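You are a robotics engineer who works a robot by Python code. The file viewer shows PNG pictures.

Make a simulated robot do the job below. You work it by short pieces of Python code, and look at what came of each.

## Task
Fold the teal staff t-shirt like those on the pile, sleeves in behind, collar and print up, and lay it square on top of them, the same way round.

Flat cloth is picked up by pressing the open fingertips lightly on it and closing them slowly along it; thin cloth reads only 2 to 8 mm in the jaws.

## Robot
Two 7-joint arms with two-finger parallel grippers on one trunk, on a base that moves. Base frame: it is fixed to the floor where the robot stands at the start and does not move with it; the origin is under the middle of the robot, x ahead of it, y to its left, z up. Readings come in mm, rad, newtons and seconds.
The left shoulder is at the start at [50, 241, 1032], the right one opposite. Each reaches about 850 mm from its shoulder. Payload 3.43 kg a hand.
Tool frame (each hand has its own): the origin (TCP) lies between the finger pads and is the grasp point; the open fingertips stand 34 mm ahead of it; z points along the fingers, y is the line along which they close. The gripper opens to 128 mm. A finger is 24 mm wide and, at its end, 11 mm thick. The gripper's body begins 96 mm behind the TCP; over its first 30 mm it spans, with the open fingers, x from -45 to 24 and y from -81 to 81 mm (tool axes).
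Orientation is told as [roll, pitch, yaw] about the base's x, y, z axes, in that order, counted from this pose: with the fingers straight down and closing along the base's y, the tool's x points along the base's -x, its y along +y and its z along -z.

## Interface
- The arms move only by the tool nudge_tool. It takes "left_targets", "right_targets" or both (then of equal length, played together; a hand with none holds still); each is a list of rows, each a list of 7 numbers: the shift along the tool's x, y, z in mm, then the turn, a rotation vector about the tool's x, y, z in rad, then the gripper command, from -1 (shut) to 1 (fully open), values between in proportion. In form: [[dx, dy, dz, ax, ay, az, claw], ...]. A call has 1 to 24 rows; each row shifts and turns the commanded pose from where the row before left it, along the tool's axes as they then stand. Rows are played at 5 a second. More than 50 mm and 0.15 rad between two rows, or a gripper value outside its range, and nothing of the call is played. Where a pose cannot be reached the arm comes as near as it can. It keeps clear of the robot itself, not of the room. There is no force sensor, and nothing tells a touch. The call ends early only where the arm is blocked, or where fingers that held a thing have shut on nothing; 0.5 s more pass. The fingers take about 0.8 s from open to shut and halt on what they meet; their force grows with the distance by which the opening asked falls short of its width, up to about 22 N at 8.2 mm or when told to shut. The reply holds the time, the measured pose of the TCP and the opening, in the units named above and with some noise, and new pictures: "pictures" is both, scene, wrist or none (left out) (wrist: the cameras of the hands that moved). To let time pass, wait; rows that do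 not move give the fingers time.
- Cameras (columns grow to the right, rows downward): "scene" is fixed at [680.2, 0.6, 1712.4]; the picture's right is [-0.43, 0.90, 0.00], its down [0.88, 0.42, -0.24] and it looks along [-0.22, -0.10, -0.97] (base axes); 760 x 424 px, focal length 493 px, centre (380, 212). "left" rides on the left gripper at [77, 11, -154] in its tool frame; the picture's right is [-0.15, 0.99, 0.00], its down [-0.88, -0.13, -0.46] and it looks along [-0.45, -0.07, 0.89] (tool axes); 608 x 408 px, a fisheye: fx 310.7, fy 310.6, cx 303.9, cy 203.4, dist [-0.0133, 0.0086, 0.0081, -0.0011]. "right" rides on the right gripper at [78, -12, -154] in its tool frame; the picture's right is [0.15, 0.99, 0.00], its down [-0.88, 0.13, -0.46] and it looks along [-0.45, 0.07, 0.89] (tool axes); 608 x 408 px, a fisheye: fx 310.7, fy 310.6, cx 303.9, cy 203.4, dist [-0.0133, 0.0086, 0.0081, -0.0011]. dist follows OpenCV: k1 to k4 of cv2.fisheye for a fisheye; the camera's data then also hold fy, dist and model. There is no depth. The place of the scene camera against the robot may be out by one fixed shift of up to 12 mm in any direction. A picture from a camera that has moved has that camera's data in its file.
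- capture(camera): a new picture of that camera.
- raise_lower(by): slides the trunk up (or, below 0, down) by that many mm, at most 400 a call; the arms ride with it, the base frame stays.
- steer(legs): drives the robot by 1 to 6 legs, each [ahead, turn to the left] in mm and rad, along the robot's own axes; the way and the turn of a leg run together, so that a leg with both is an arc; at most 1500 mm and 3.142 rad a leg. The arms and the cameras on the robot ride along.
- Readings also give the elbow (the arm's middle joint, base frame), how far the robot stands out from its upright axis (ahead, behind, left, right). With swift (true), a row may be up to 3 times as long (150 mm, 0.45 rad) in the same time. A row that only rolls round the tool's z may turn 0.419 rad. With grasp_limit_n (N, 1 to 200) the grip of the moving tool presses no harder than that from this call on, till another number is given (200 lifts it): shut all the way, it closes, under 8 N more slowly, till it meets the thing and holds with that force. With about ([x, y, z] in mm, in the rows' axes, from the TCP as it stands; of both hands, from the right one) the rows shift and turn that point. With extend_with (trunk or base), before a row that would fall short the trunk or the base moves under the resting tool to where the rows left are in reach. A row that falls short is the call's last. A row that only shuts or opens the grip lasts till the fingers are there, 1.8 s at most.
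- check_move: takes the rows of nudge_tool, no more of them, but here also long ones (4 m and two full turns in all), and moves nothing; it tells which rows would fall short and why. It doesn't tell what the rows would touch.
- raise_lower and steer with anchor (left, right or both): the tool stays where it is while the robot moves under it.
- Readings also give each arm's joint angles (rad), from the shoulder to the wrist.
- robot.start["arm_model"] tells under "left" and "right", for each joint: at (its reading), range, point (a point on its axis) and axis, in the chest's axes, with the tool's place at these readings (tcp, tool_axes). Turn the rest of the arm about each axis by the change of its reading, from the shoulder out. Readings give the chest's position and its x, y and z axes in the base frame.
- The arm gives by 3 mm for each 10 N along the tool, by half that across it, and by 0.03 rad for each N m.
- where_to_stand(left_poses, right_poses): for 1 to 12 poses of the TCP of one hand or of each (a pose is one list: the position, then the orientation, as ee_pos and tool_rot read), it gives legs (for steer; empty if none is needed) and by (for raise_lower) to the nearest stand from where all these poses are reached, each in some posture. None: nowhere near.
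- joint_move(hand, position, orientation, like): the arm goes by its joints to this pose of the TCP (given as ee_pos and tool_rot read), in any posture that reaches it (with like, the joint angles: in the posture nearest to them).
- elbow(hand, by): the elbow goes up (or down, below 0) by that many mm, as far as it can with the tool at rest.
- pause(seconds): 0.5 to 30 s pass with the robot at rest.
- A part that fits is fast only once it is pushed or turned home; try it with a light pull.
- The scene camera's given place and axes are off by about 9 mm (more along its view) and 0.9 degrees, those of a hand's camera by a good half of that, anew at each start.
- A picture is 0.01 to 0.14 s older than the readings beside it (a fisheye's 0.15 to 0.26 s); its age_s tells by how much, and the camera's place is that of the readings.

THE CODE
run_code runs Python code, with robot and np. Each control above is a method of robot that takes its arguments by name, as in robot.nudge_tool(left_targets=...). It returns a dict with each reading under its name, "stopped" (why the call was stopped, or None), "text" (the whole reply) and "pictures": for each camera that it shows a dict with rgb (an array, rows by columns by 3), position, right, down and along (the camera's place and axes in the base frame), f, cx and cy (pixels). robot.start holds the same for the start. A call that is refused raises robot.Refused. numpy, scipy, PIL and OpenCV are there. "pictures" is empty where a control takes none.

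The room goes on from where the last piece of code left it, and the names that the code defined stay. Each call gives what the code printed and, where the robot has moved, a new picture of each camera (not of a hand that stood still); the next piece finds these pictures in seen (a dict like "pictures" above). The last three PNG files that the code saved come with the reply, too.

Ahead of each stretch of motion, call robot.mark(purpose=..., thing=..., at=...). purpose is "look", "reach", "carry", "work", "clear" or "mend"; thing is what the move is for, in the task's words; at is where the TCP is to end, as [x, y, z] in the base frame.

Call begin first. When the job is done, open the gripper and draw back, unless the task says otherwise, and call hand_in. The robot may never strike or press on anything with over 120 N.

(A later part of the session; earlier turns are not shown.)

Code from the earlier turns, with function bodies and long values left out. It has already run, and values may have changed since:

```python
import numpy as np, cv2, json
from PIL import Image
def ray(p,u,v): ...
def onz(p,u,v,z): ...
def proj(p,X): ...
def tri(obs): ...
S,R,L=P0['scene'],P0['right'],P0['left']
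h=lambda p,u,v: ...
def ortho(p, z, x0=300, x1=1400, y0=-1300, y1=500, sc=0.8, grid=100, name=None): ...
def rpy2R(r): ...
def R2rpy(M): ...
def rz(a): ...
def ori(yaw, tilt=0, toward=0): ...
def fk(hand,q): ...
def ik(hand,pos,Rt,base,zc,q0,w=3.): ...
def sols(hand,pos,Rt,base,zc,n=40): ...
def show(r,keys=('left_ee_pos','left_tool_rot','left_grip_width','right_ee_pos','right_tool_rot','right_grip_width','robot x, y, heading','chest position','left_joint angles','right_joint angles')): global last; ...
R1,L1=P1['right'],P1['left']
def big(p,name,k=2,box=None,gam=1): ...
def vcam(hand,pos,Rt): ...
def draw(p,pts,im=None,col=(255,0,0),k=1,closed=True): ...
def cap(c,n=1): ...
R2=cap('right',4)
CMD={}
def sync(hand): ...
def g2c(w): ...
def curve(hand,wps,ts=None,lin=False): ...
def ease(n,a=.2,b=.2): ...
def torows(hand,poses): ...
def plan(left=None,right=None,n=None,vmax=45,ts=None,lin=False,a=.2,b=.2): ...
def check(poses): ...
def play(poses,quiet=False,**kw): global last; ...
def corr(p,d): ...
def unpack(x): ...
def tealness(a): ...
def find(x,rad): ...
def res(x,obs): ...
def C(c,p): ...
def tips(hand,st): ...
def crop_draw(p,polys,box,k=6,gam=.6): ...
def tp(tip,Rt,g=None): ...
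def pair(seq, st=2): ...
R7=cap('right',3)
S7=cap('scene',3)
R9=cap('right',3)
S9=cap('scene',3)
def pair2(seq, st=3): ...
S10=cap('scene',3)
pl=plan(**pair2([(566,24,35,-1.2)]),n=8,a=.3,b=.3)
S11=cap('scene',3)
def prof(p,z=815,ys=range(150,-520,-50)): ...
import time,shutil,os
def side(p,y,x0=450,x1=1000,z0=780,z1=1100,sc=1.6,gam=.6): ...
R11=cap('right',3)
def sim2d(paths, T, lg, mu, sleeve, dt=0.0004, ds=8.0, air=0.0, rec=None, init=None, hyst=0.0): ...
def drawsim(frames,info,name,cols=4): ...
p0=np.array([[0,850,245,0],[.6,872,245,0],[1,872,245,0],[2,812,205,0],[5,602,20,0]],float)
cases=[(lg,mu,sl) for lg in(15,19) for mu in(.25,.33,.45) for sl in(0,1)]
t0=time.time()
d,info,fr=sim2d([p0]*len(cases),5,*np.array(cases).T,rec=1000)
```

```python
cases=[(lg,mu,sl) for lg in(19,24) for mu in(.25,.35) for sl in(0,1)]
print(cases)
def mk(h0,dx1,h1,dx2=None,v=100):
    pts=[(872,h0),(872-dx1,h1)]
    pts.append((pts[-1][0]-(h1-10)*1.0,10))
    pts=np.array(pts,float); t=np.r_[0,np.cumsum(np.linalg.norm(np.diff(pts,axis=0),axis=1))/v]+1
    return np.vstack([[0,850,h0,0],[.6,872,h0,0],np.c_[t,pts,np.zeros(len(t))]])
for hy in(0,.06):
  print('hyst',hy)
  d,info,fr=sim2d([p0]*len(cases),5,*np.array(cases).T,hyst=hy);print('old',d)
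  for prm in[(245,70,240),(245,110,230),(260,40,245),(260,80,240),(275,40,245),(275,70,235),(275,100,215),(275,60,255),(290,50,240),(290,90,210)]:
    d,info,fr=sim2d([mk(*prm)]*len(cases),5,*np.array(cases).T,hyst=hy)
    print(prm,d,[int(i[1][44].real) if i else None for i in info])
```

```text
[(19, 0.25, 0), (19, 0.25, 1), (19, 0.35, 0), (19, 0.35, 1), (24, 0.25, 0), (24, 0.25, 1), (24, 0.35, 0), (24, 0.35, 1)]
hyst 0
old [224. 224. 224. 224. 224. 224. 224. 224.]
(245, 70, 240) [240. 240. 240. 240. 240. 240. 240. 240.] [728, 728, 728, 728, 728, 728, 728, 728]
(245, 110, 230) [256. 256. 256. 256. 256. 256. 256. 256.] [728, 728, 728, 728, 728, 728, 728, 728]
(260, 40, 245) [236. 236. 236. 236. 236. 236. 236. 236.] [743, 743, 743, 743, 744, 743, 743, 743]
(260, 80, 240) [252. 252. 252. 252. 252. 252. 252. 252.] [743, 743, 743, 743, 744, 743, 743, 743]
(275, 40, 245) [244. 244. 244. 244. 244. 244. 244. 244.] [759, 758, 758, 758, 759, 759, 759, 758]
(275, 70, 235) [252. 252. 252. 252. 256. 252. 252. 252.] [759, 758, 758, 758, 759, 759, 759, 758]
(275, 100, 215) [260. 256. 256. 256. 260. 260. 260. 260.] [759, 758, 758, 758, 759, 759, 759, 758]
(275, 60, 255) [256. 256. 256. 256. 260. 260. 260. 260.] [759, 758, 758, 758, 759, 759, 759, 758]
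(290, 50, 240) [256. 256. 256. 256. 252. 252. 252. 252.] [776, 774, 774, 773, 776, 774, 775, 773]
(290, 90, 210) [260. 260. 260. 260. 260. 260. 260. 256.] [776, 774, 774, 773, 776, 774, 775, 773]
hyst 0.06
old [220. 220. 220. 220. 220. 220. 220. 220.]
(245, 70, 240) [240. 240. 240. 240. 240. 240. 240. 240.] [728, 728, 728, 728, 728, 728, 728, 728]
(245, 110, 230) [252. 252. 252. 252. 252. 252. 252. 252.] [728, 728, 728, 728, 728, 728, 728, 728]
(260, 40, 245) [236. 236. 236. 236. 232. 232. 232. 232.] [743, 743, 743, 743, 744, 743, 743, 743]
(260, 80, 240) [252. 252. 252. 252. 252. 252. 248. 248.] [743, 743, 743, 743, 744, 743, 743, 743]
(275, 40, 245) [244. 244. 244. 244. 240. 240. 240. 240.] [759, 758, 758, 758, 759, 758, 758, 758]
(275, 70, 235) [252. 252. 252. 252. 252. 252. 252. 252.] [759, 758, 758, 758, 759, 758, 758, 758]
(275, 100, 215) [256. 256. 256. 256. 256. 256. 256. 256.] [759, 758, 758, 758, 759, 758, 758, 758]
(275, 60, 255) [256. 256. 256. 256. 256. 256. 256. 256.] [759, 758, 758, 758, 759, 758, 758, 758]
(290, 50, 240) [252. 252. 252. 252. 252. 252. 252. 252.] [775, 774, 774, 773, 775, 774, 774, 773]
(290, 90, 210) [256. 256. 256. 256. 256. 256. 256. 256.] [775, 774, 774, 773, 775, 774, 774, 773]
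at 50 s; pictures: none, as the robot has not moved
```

```python
pl=plan(**pair2([(685,160,38,-1.2),(712,300,42,-1.2),(705,425,48,-1.2)]),vmax=32,a=.2,b=.3); check(pl)
robot.mark(purpose='mend',thing='teal staff t-shirt (side fold too narrow)',at=pl['left'][-1][0].round().tolist())
play(pl)
S12=cap('scene',2);L12=cap('left',2)
big(S12,'a.png',2,None,.7)
```

```text
19 rows; every row is in reach
left [686.5, 150.3, 1248.8] err [ 0.2 -0.3  0. ] [ 0.005 -0.    -0.   ] grip 6.5 q [2.337, 0.86, -1.421, 1.316, 1.473, -1.667, -1.103]
right [674.4, -479.2, 1247.6] err [ 1.3  1.3 -1.2] [-0.002  0.007 -0.004] grip 5.3 q [2.351, 0.695, -1.503, 1.278, 1.545, -1.581, -1.012]
t 54.2 chest [118.0, -176.0, 1031.8] stopped None
at 55 s; pictures: scene, right, left, a.png
```

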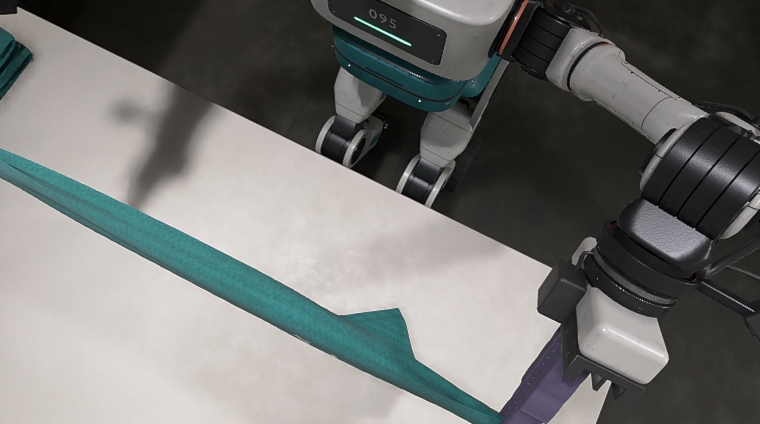

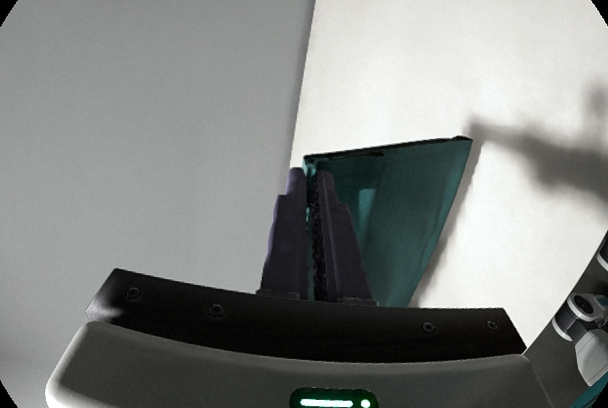

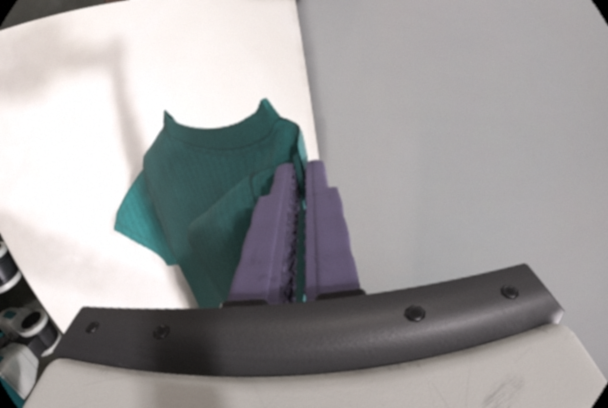

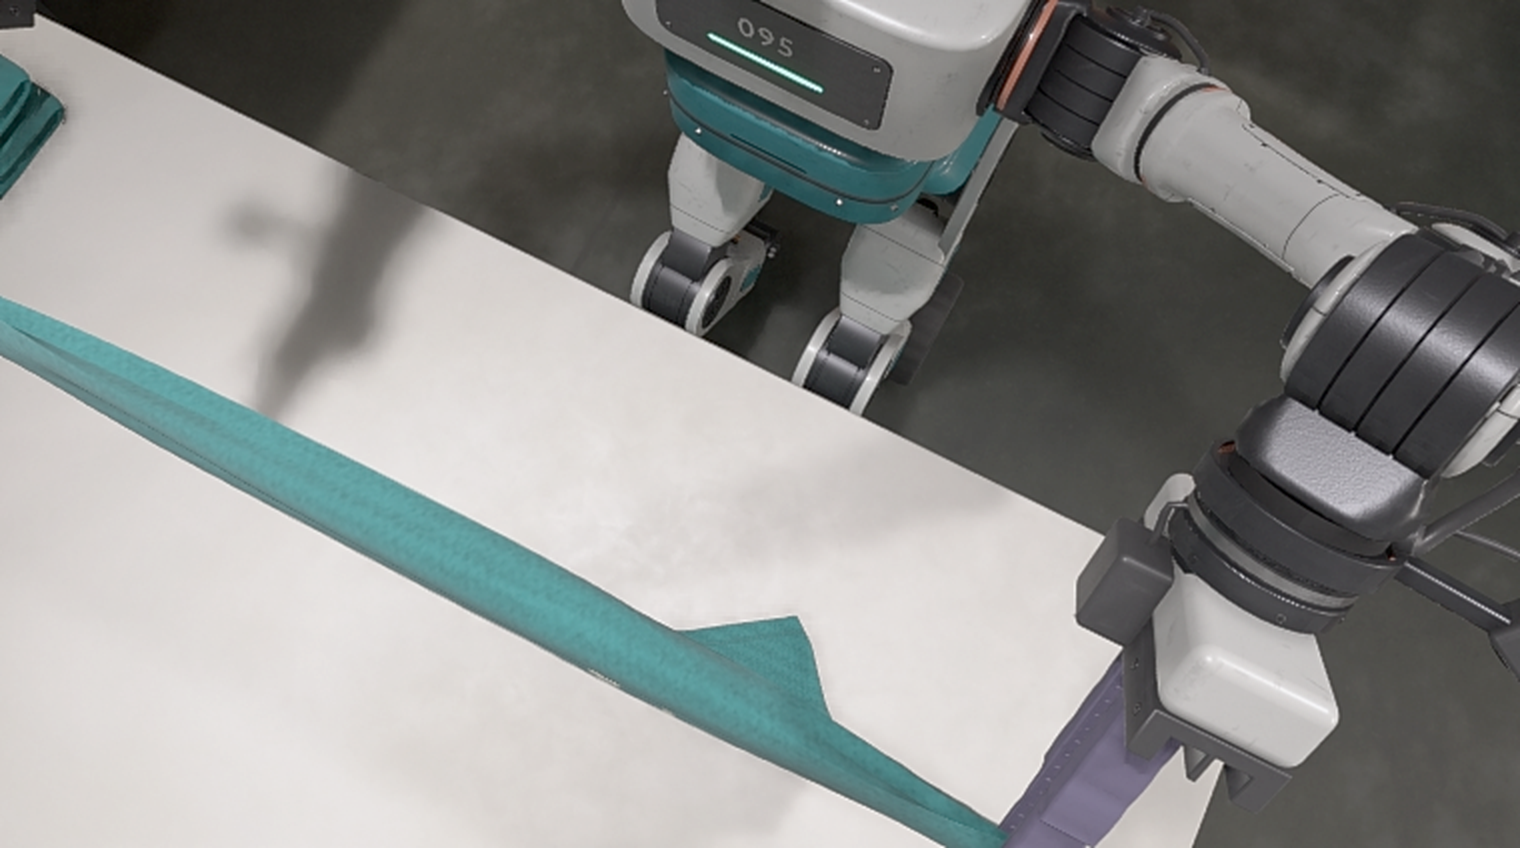

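```python
pl=plan(**pair2([(760,400,48,-1.2),(895,268,48,-1.2)]),vmax=26,a=.2,b=.3); check(pl)
robot.mark(purpose='work',thing='teal staff t-shirt (fold the sides behind)',at=pl['left'][-1][0].round().tolist())
play(pl)
S13=cap('scene',3);L13=cap('left',3);R13=cap('right',3)
a=ortho(C('scene',S13),804,x0=550,x1=1000,y0=-600,y1=300,sc=1.5,grid=50)
b=ortho(C('left',L13),804,x0=550,x1=1000,y0=-600,y1=300,sc=1.5,grid=50)
Image.fromarray(np.vstack([a,b])).save('a.png');big(R13,'b.png',4,(290,120,550,320),.5)
```

```text
13 rows; every row is in reach
left [877.3, 150.3, 1091.1] err [ 1.  -0.3 -0.7] [ 0.005 -0.    -0.   ] grip 6.5 q [1.934, 0.639, -1.48, 0.866, 1.368, -1.185, -1.293]
right [863.3, -479.4, 1089.1] err [ 0.2  1.1 -2.7] [-0.003  0.002 -0.002] grip 5.3 q [1.948, 0.428, -1.557, 0.785, 1.415, -1.143, -1.215]
t 58.5 chest [118.1, -176.0, 1031.7] stopped None
at 59 s; pictures: scene, right, left, a.png, b.png
```

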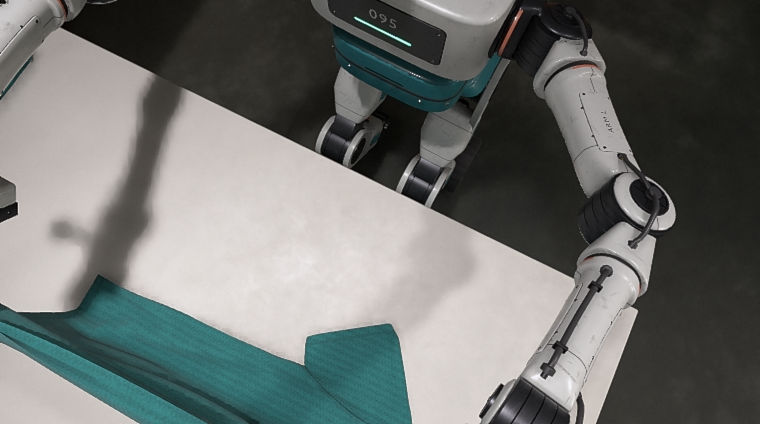

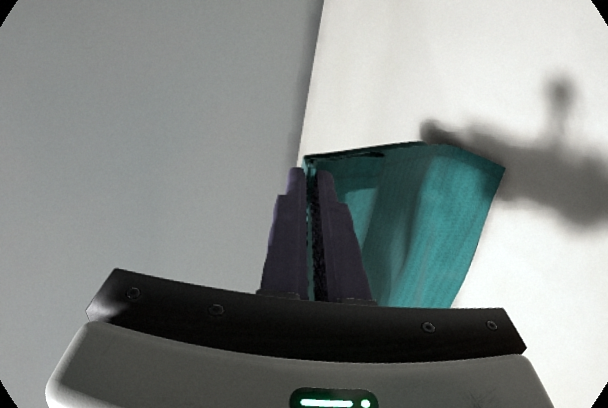

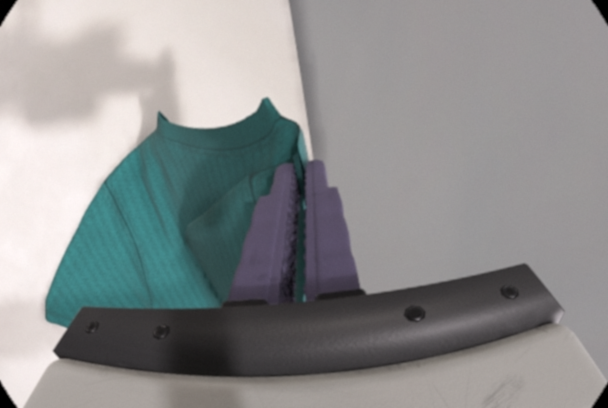

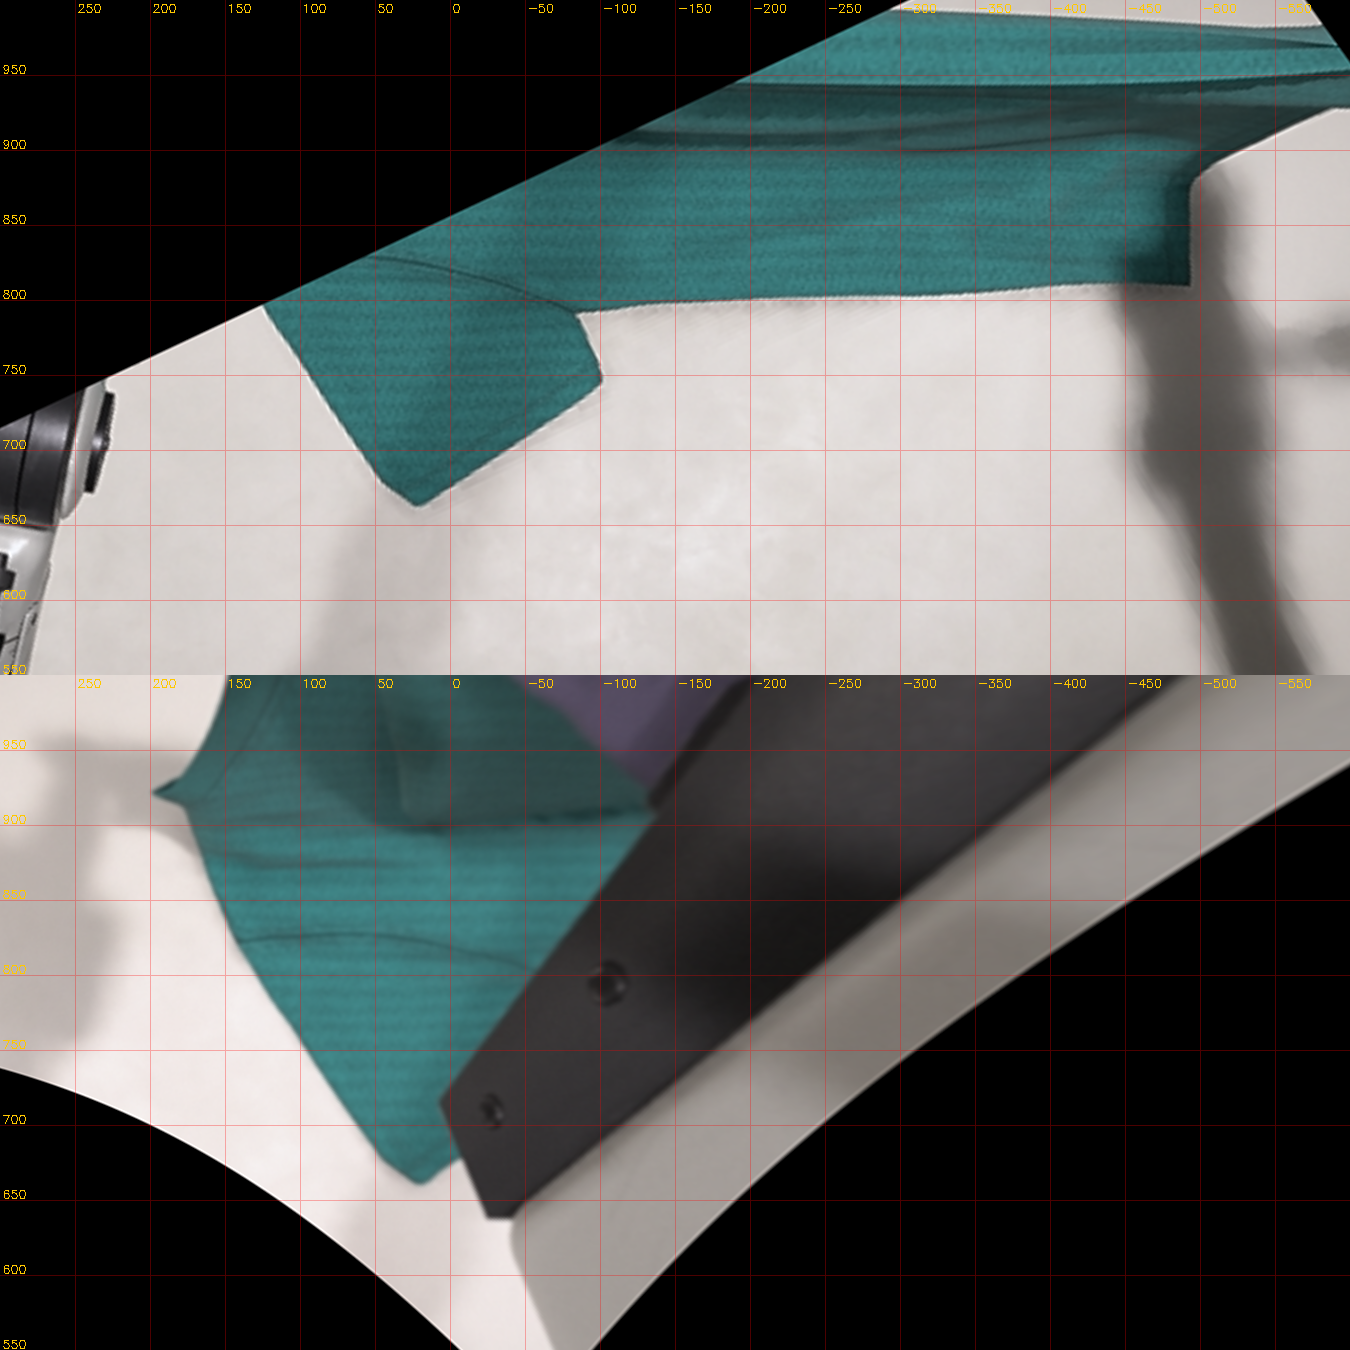

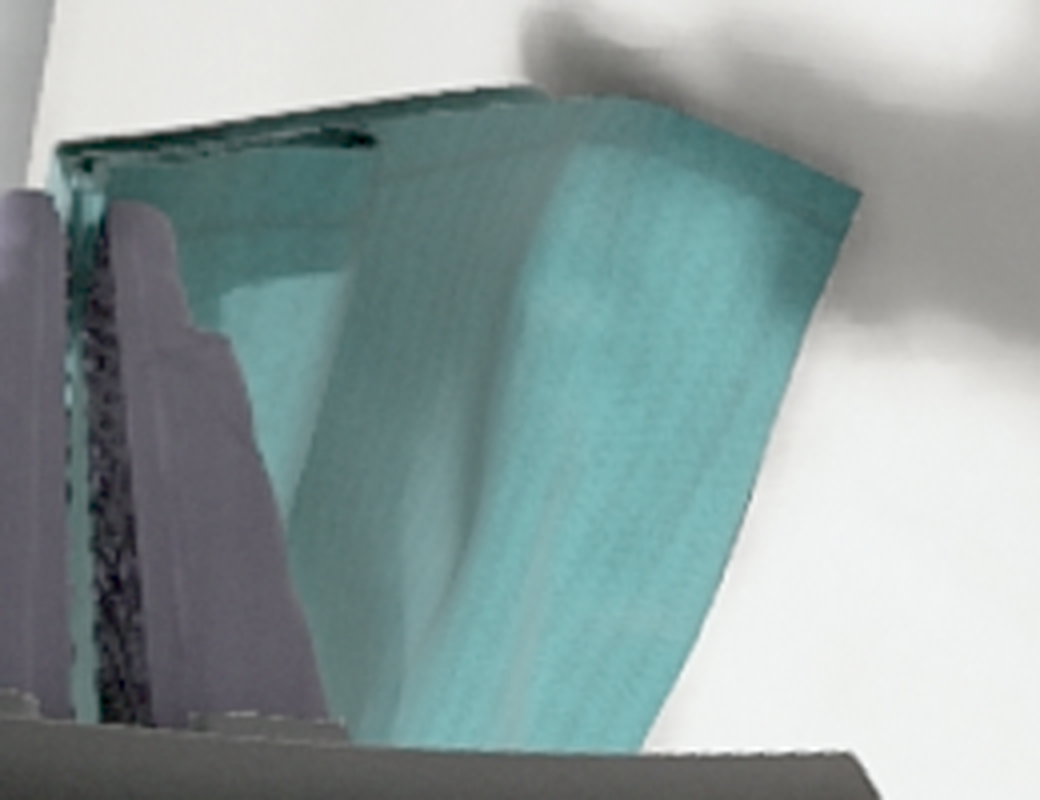

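```python
pl=plan(**pair2([(846,251,47,-.4),(795,200,46,0),(735,140,45,0)]),vmax=22,a=.2,b=.3); check(pl)
robot.mark(purpose='work',thing='teal staff t-shirt (fold the sides behind)',at=[595,150,846])
play(pl)
S14=cap('scene',3);L14=cap('left',3);R14=cap('right',3)
a=ortho(C('scene',S14),813,x0=550,x1=1000,y0=-600,y1=300,sc=1.5,grid=50)
b=ortho(C('left',L14),813,x0=550,x1=1000,y0=-600,y1=300,sc=1.5,grid=50)
Image.fromarray(np.vstack([a,b])).save('a.png')
Image.fromarray(np.vstack([side(C('scene',S14),-498,z1=1000),side(C('right',R14),-498,z1=1000)])).save('b.png')
```

```text
13 rows; every row is in reach
left [711.6, 150.1, 964.8] err [ 0.6 -0.  -0.2] [ 0.002 -0.009  0.002] grip 6.5 q [1.836, 1.223, -1.567, 1.913, 1.183, -1.206, -0.756]
right [710.8, -480.4, 963.0] err [-0.2  0.7 -2. ] [ 0.     0.005 -0.002] grip 5.3 q [1.901, 0.976, -1.679, 1.813, 1.213, -1.145, -0.693]
t 62.2 chest [118.1, -176.0, 1032.5] stopped None
at 63 s; pictures: scene, right, left, a.png, b.png
```

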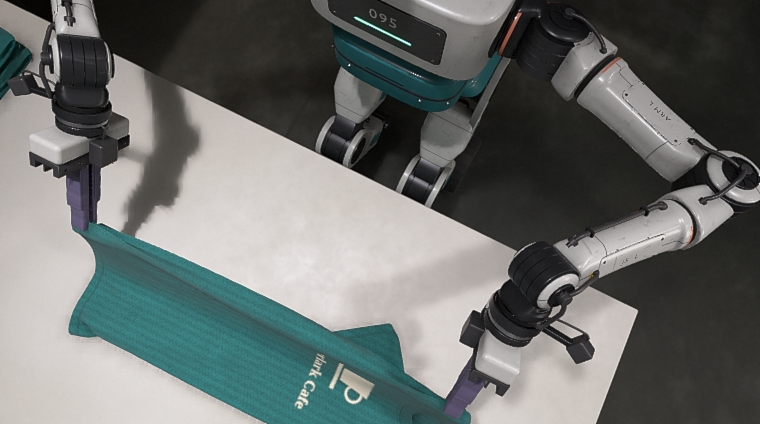

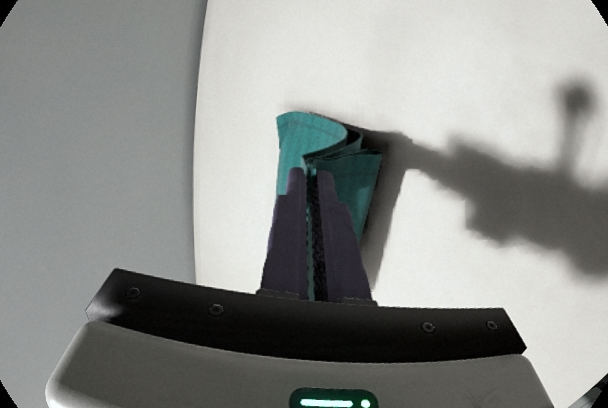

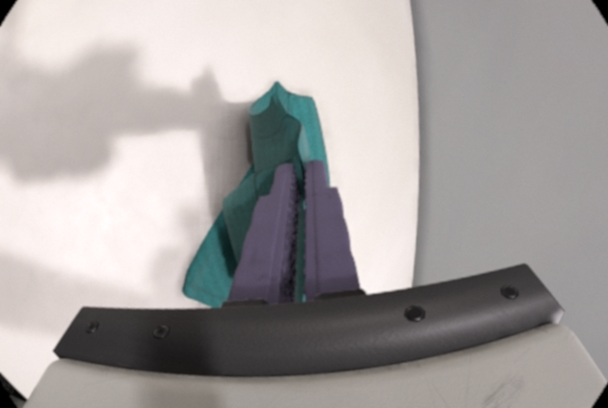

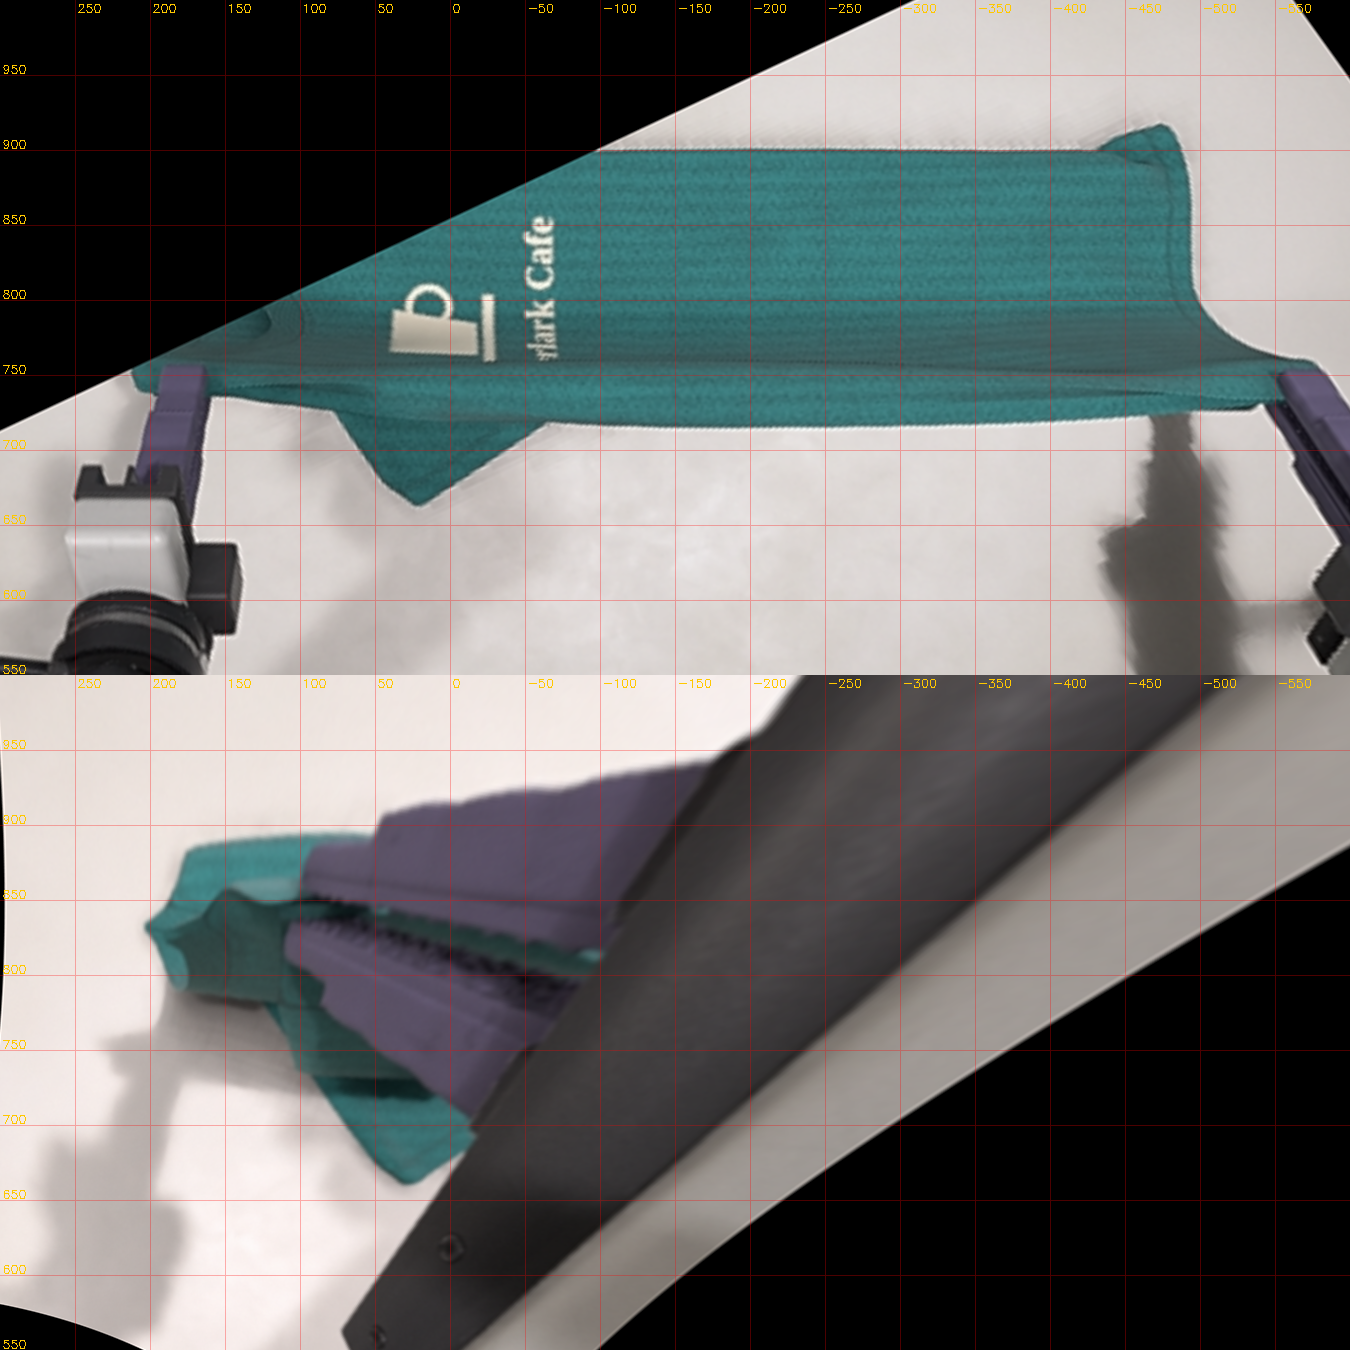

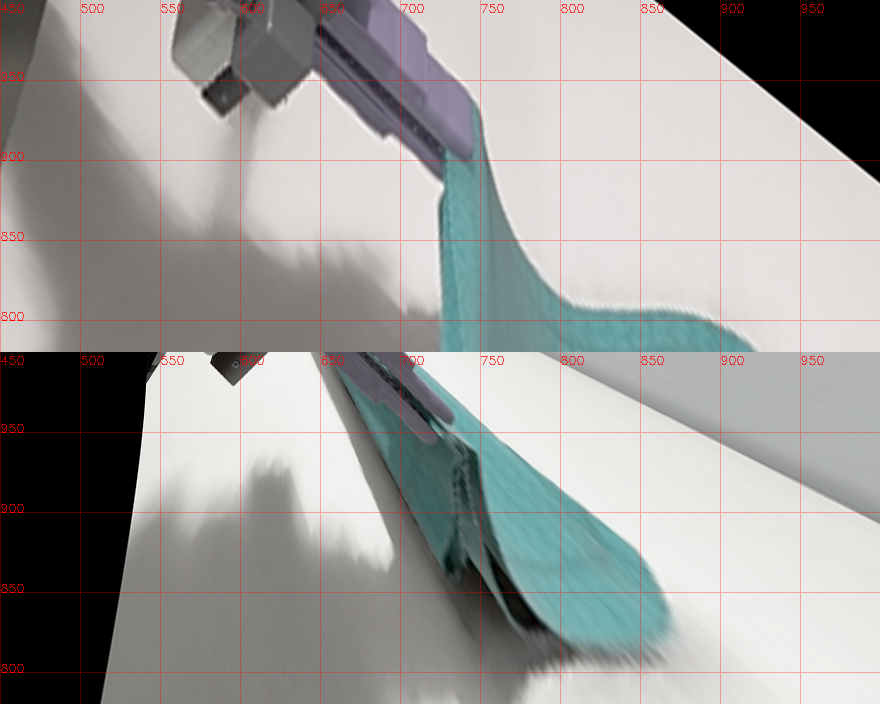

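```python
big(R14,'a.png',8,(260,95,400,215),.55);big(S14,'b.png',8,(50,215,190,360),.6);big(L14,'c.png',5,(170,70,350,315),.6)
```

```text
at 63 s; pictures: a.png, b.png, c.png
```

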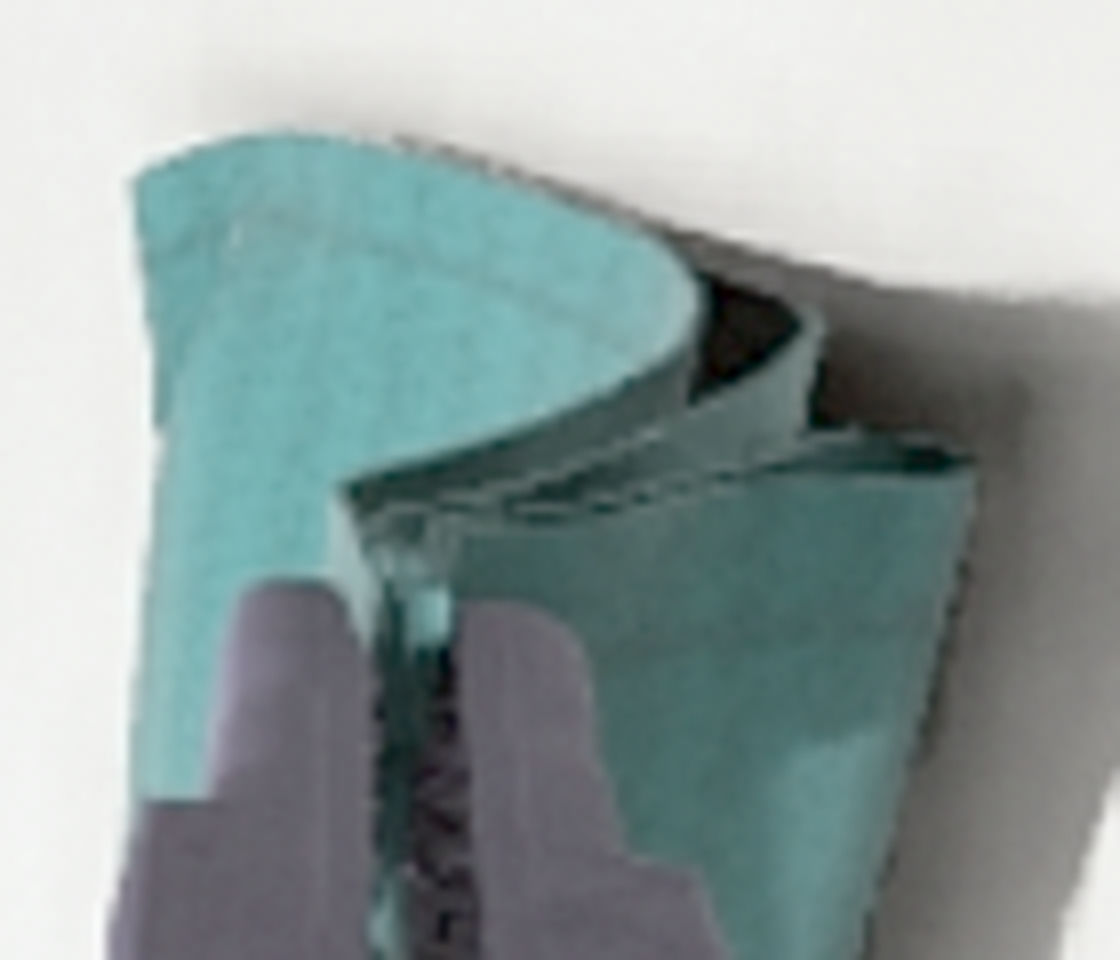

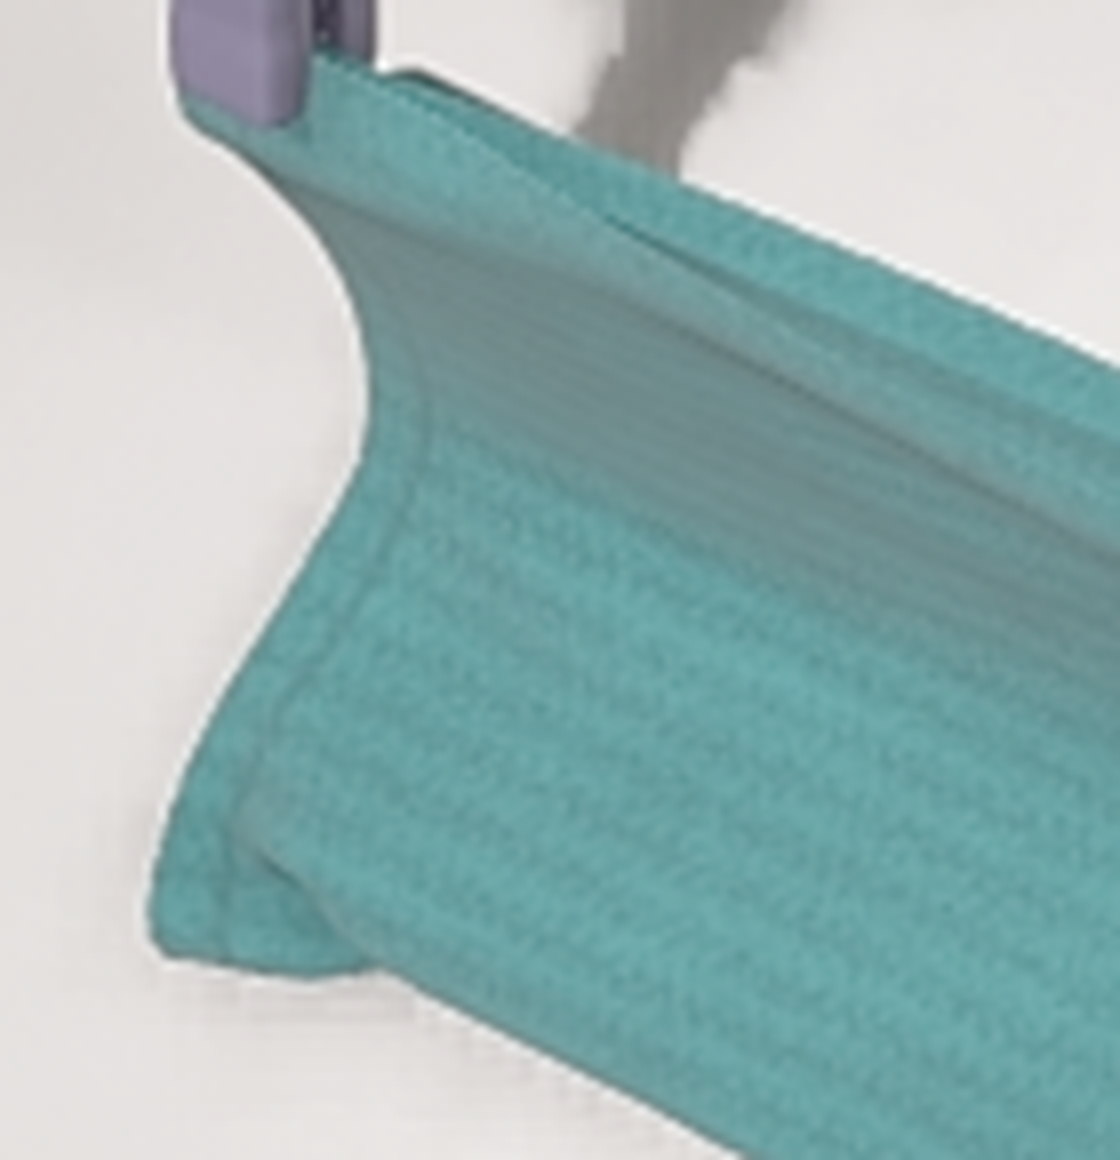

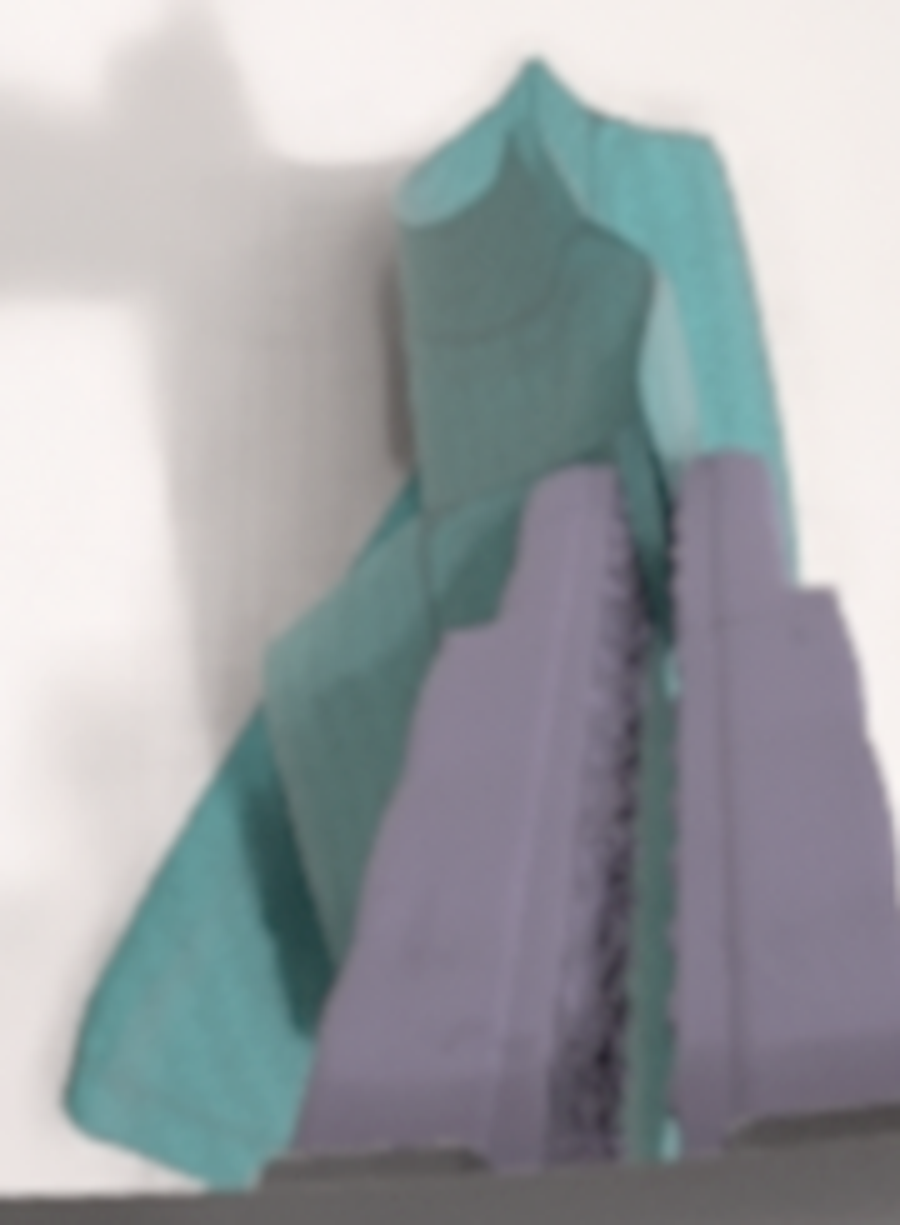

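```python
pl=plan(**pair2([(640,50,42,0),(574,17,38,0)]),vmax=22,a=.2,b=.3); check(pl)
robot.mark(purpose='work',thing='teal staff t-shirt (fold the sides behind)',at=pl['left'][-1][0].round().tolist())
play(pl)
S15=cap('scene',3);L15=cap('left',3);R15=cap('right',3)
ortho(C('scene',S15),812,x0=450,x1=1000,y0=-600,y1=300,sc=1.6,grid=50,name='a.png');prof(C('scene',S15))
big(R2,'b.png',2,None,.35);big(R15,'c.png',6,(130,80,350,230),.55)
```

```text
12 rows; every row is in reach
left [553.5, 149.8, 844.7] err [ 0.4 -0.3 -0.1] [ 0.003  0.003 -0.002] grip 6.5 q [1.634, 1.618, -1.637, 2.457, 1.019, -1.18, -0.564]
right [552.1, -481.6, 844.0] err [-1.  -0.5 -0.8] [-0.005  0.002  0.002] grip 5.3 q [1.77, 1.333, -1.792, 2.393, 0.991, -1.187, -0.447]
t 65.7 chest [118.1, -176.0, 1031.9] stopped None
150 585 784 199 | 100 566 807 241 | 50 563 831 268 | 0 564 834 270 | -50 562 833 271 | -100 561 833 272 | -150 560 833 273 | -200 561 832 271 | -250 562 831 269 | -300 563 830 267 | -350 559 831 272 | -400 560 845 285 | -450 562 855 293 | 
text 601 779
at 66 s; pictures: scene, right, left, a.png, b.png, c.png
```

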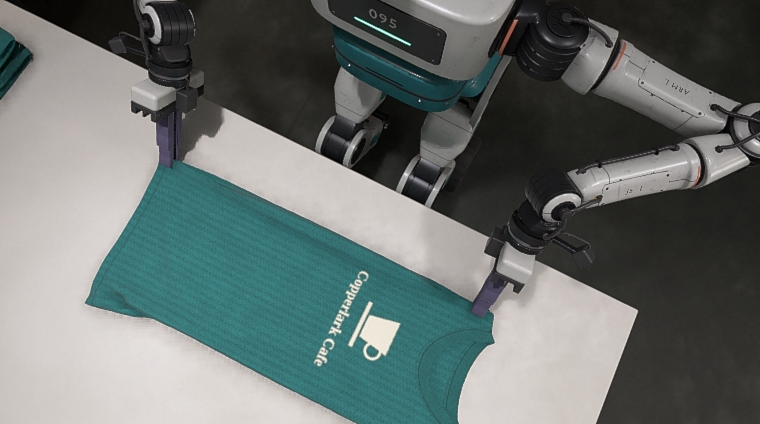

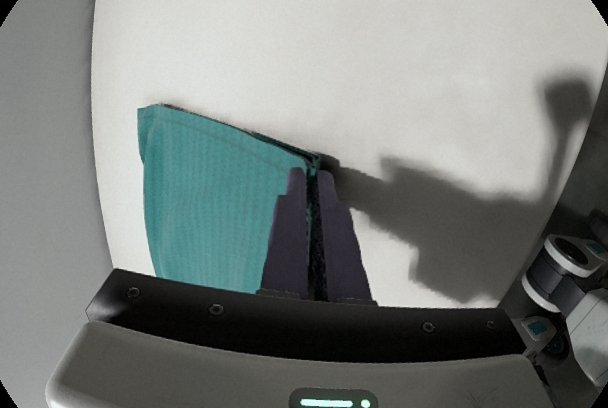

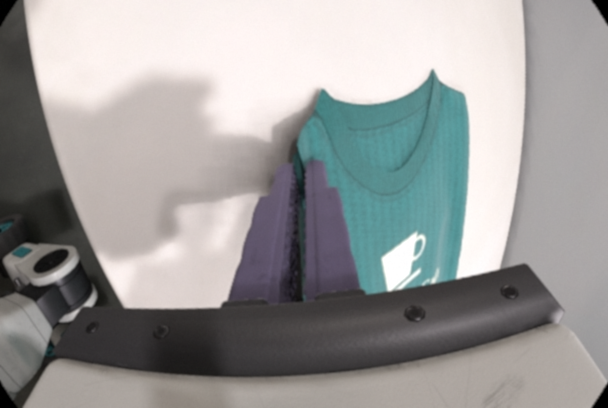

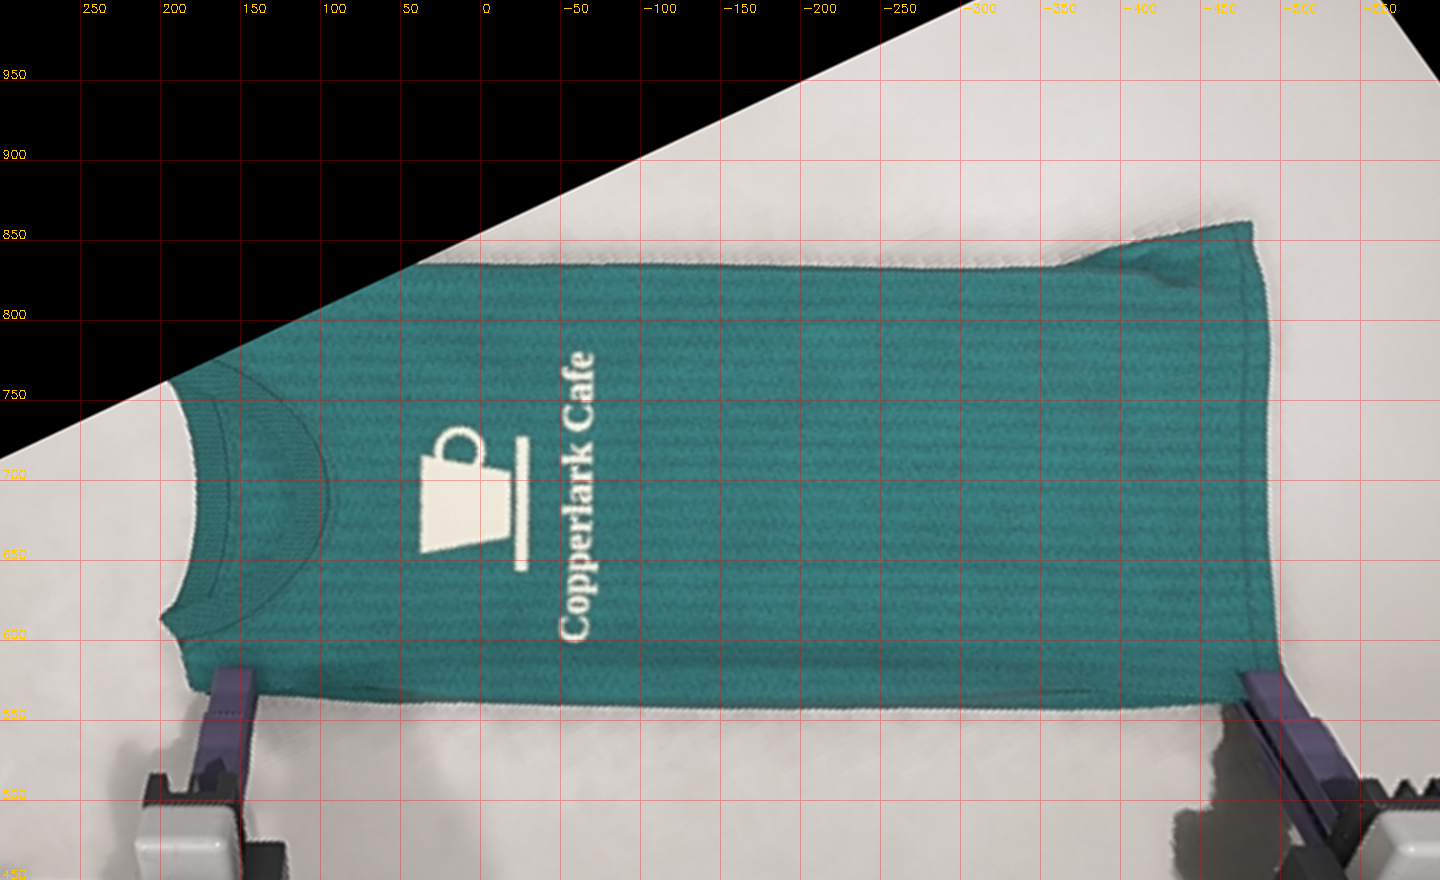

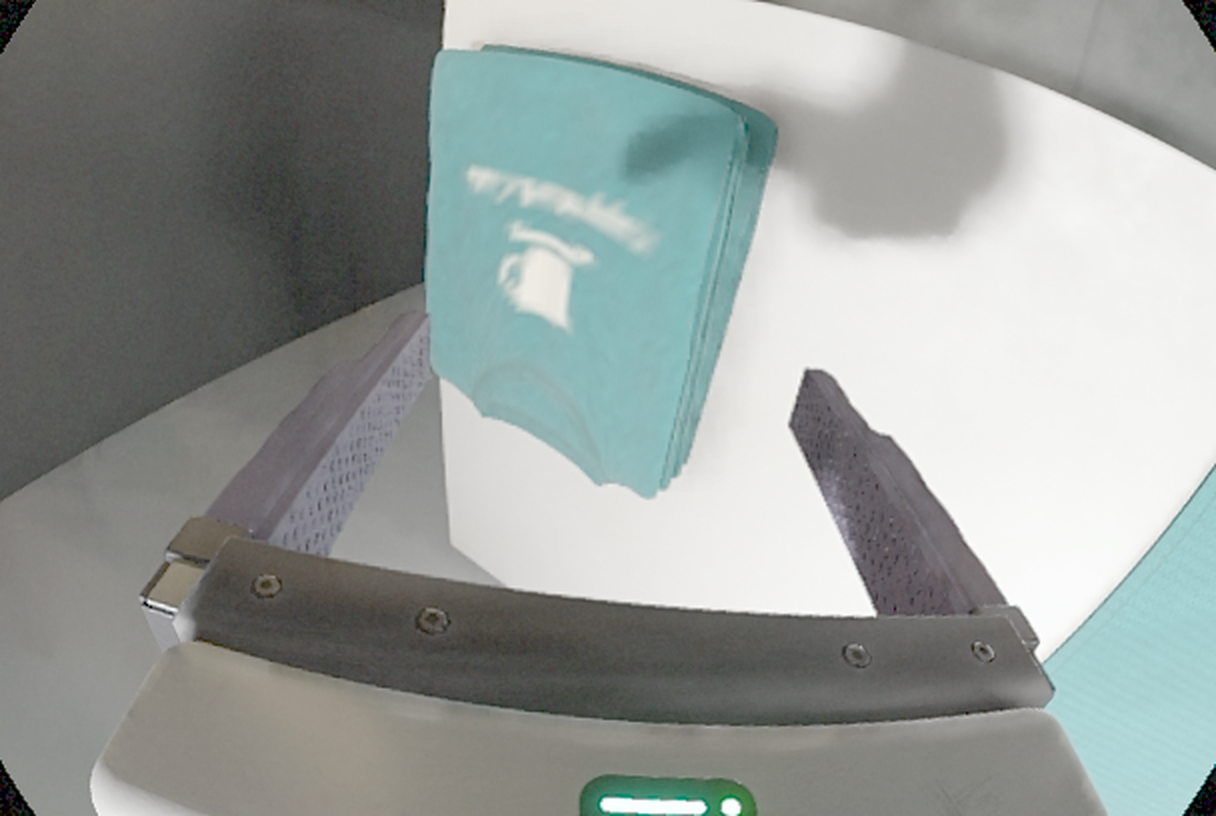

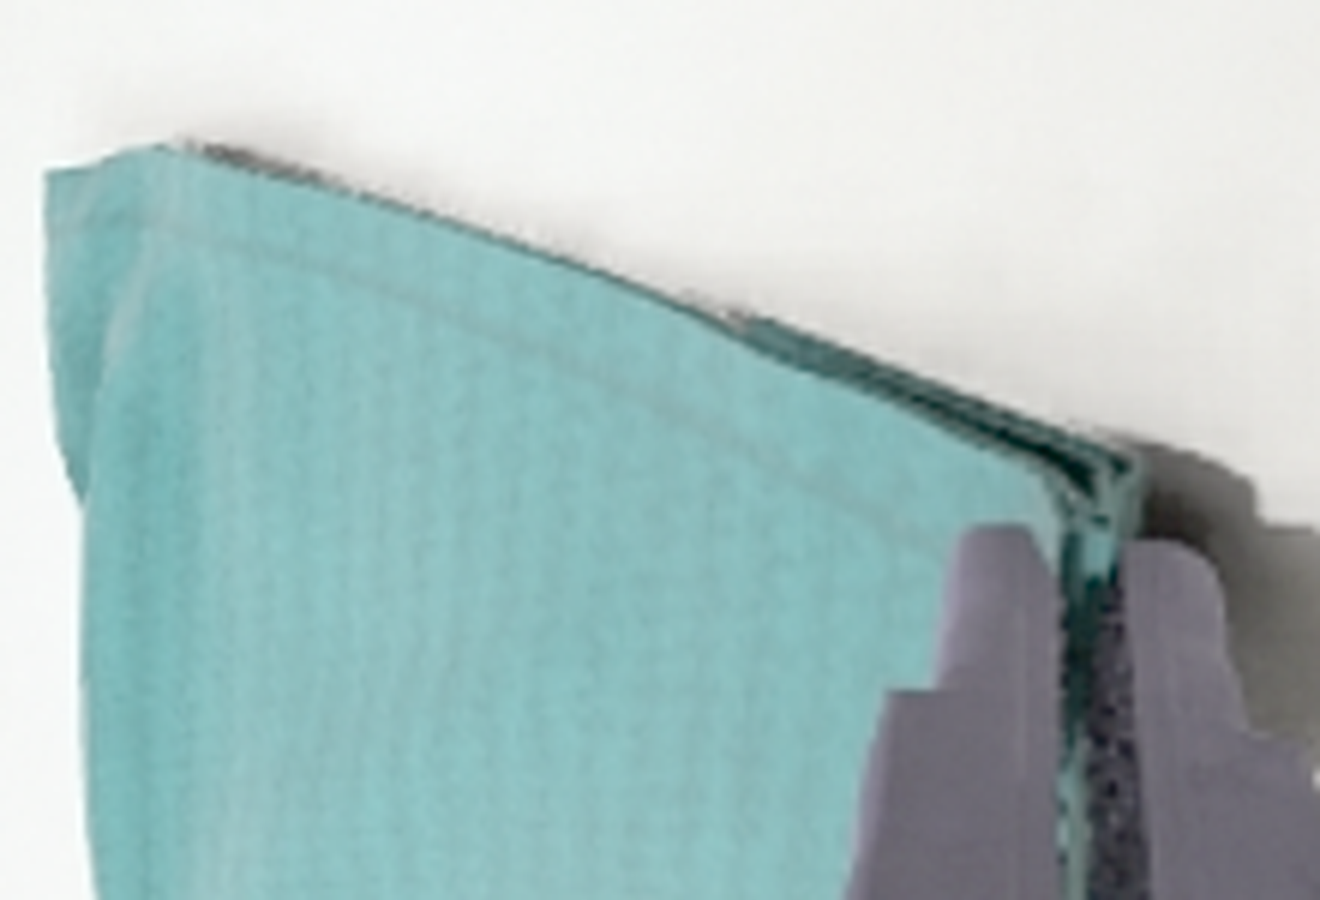

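```python
robot.mark(purpose='clear',thing='teal staff t-shirt',at=[545,150,930])
p1=plan(**pair2([(574,17,38,0,22)]),n=1); 
p1={k:[v[-1]] for k,v in p1.items()}
sv={k:list(v) for k,v in CMD.items()}
for k in p1: CMD[k]=list(p1[k][-1])
p2=plan(**pair2([(550,42,34,0,32),(556,110,15,0,68)]),n=7,a=.4,b=.3)
CMD.update(sv)
pl={k:p1[k]+p2[k] for k in p1}; check(pl); play(pl)
S16=cap('scene',3);L16=cap('left',3);R16=cap('right',3)
ortho(C('scene',S16),812,x0=450,x1=1000,y0=-600,y1=300,sc=1.6,grid=50,name='a.png');prof(C('scene',S16))
a=crop_draw(R,[],(0,0,160,170),5,.4);b=crop_draw(R1,[],(0,0,160,170),5,.4);Image.fromarray(np.hstack([a,b])).save('b.png')
print(tri([(C('right',R),78,67.5),(C('right',R1),109,55)]),tri([(C('right',R),97.5,93.5),(C('right',R1),133,80)]))
```

```text
8 rows; every row is in reach
left [547.4, 149.0, 943.7] err [ 0.2 -1.1 -0.1] [0.004 0.005 0.002] grip 68.0 q [1.96, 1.316, -1.518, 2.068, 1.674, -1.726, -0.752]
right [547.4, -481.2, 943.7] err [ 0.2 -0.1 -0.1] [-0.     0.012  0.007] grip 68.4 q [2.033, 1.08, -1.656, 1.979, 1.714, -1.611, -0.735]
t 72.9 chest [118.2, -176.1, 1032.7] stopped None
150 560 784 224 | 100 557 807 250 | 50 559 831 272 | 0 560 834 274 | -50 560 833 273 | -100 560 834 274 | -150 559 834 275 | -200 558 833 275 | -250 558 832 274 | -300 558 831 273 | -350 558 832 274 | -400 559 846 287 | -450 556 855 299 | 
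text 602 780
(array([  327.5, -1276.1,   -19.1]), [0.3, 0.3]) (array([  447.9, -1119.4,    26.2]), [0.2, 0.2])
at 73 s; pictures: scene, right, left, a.png, b.png
```

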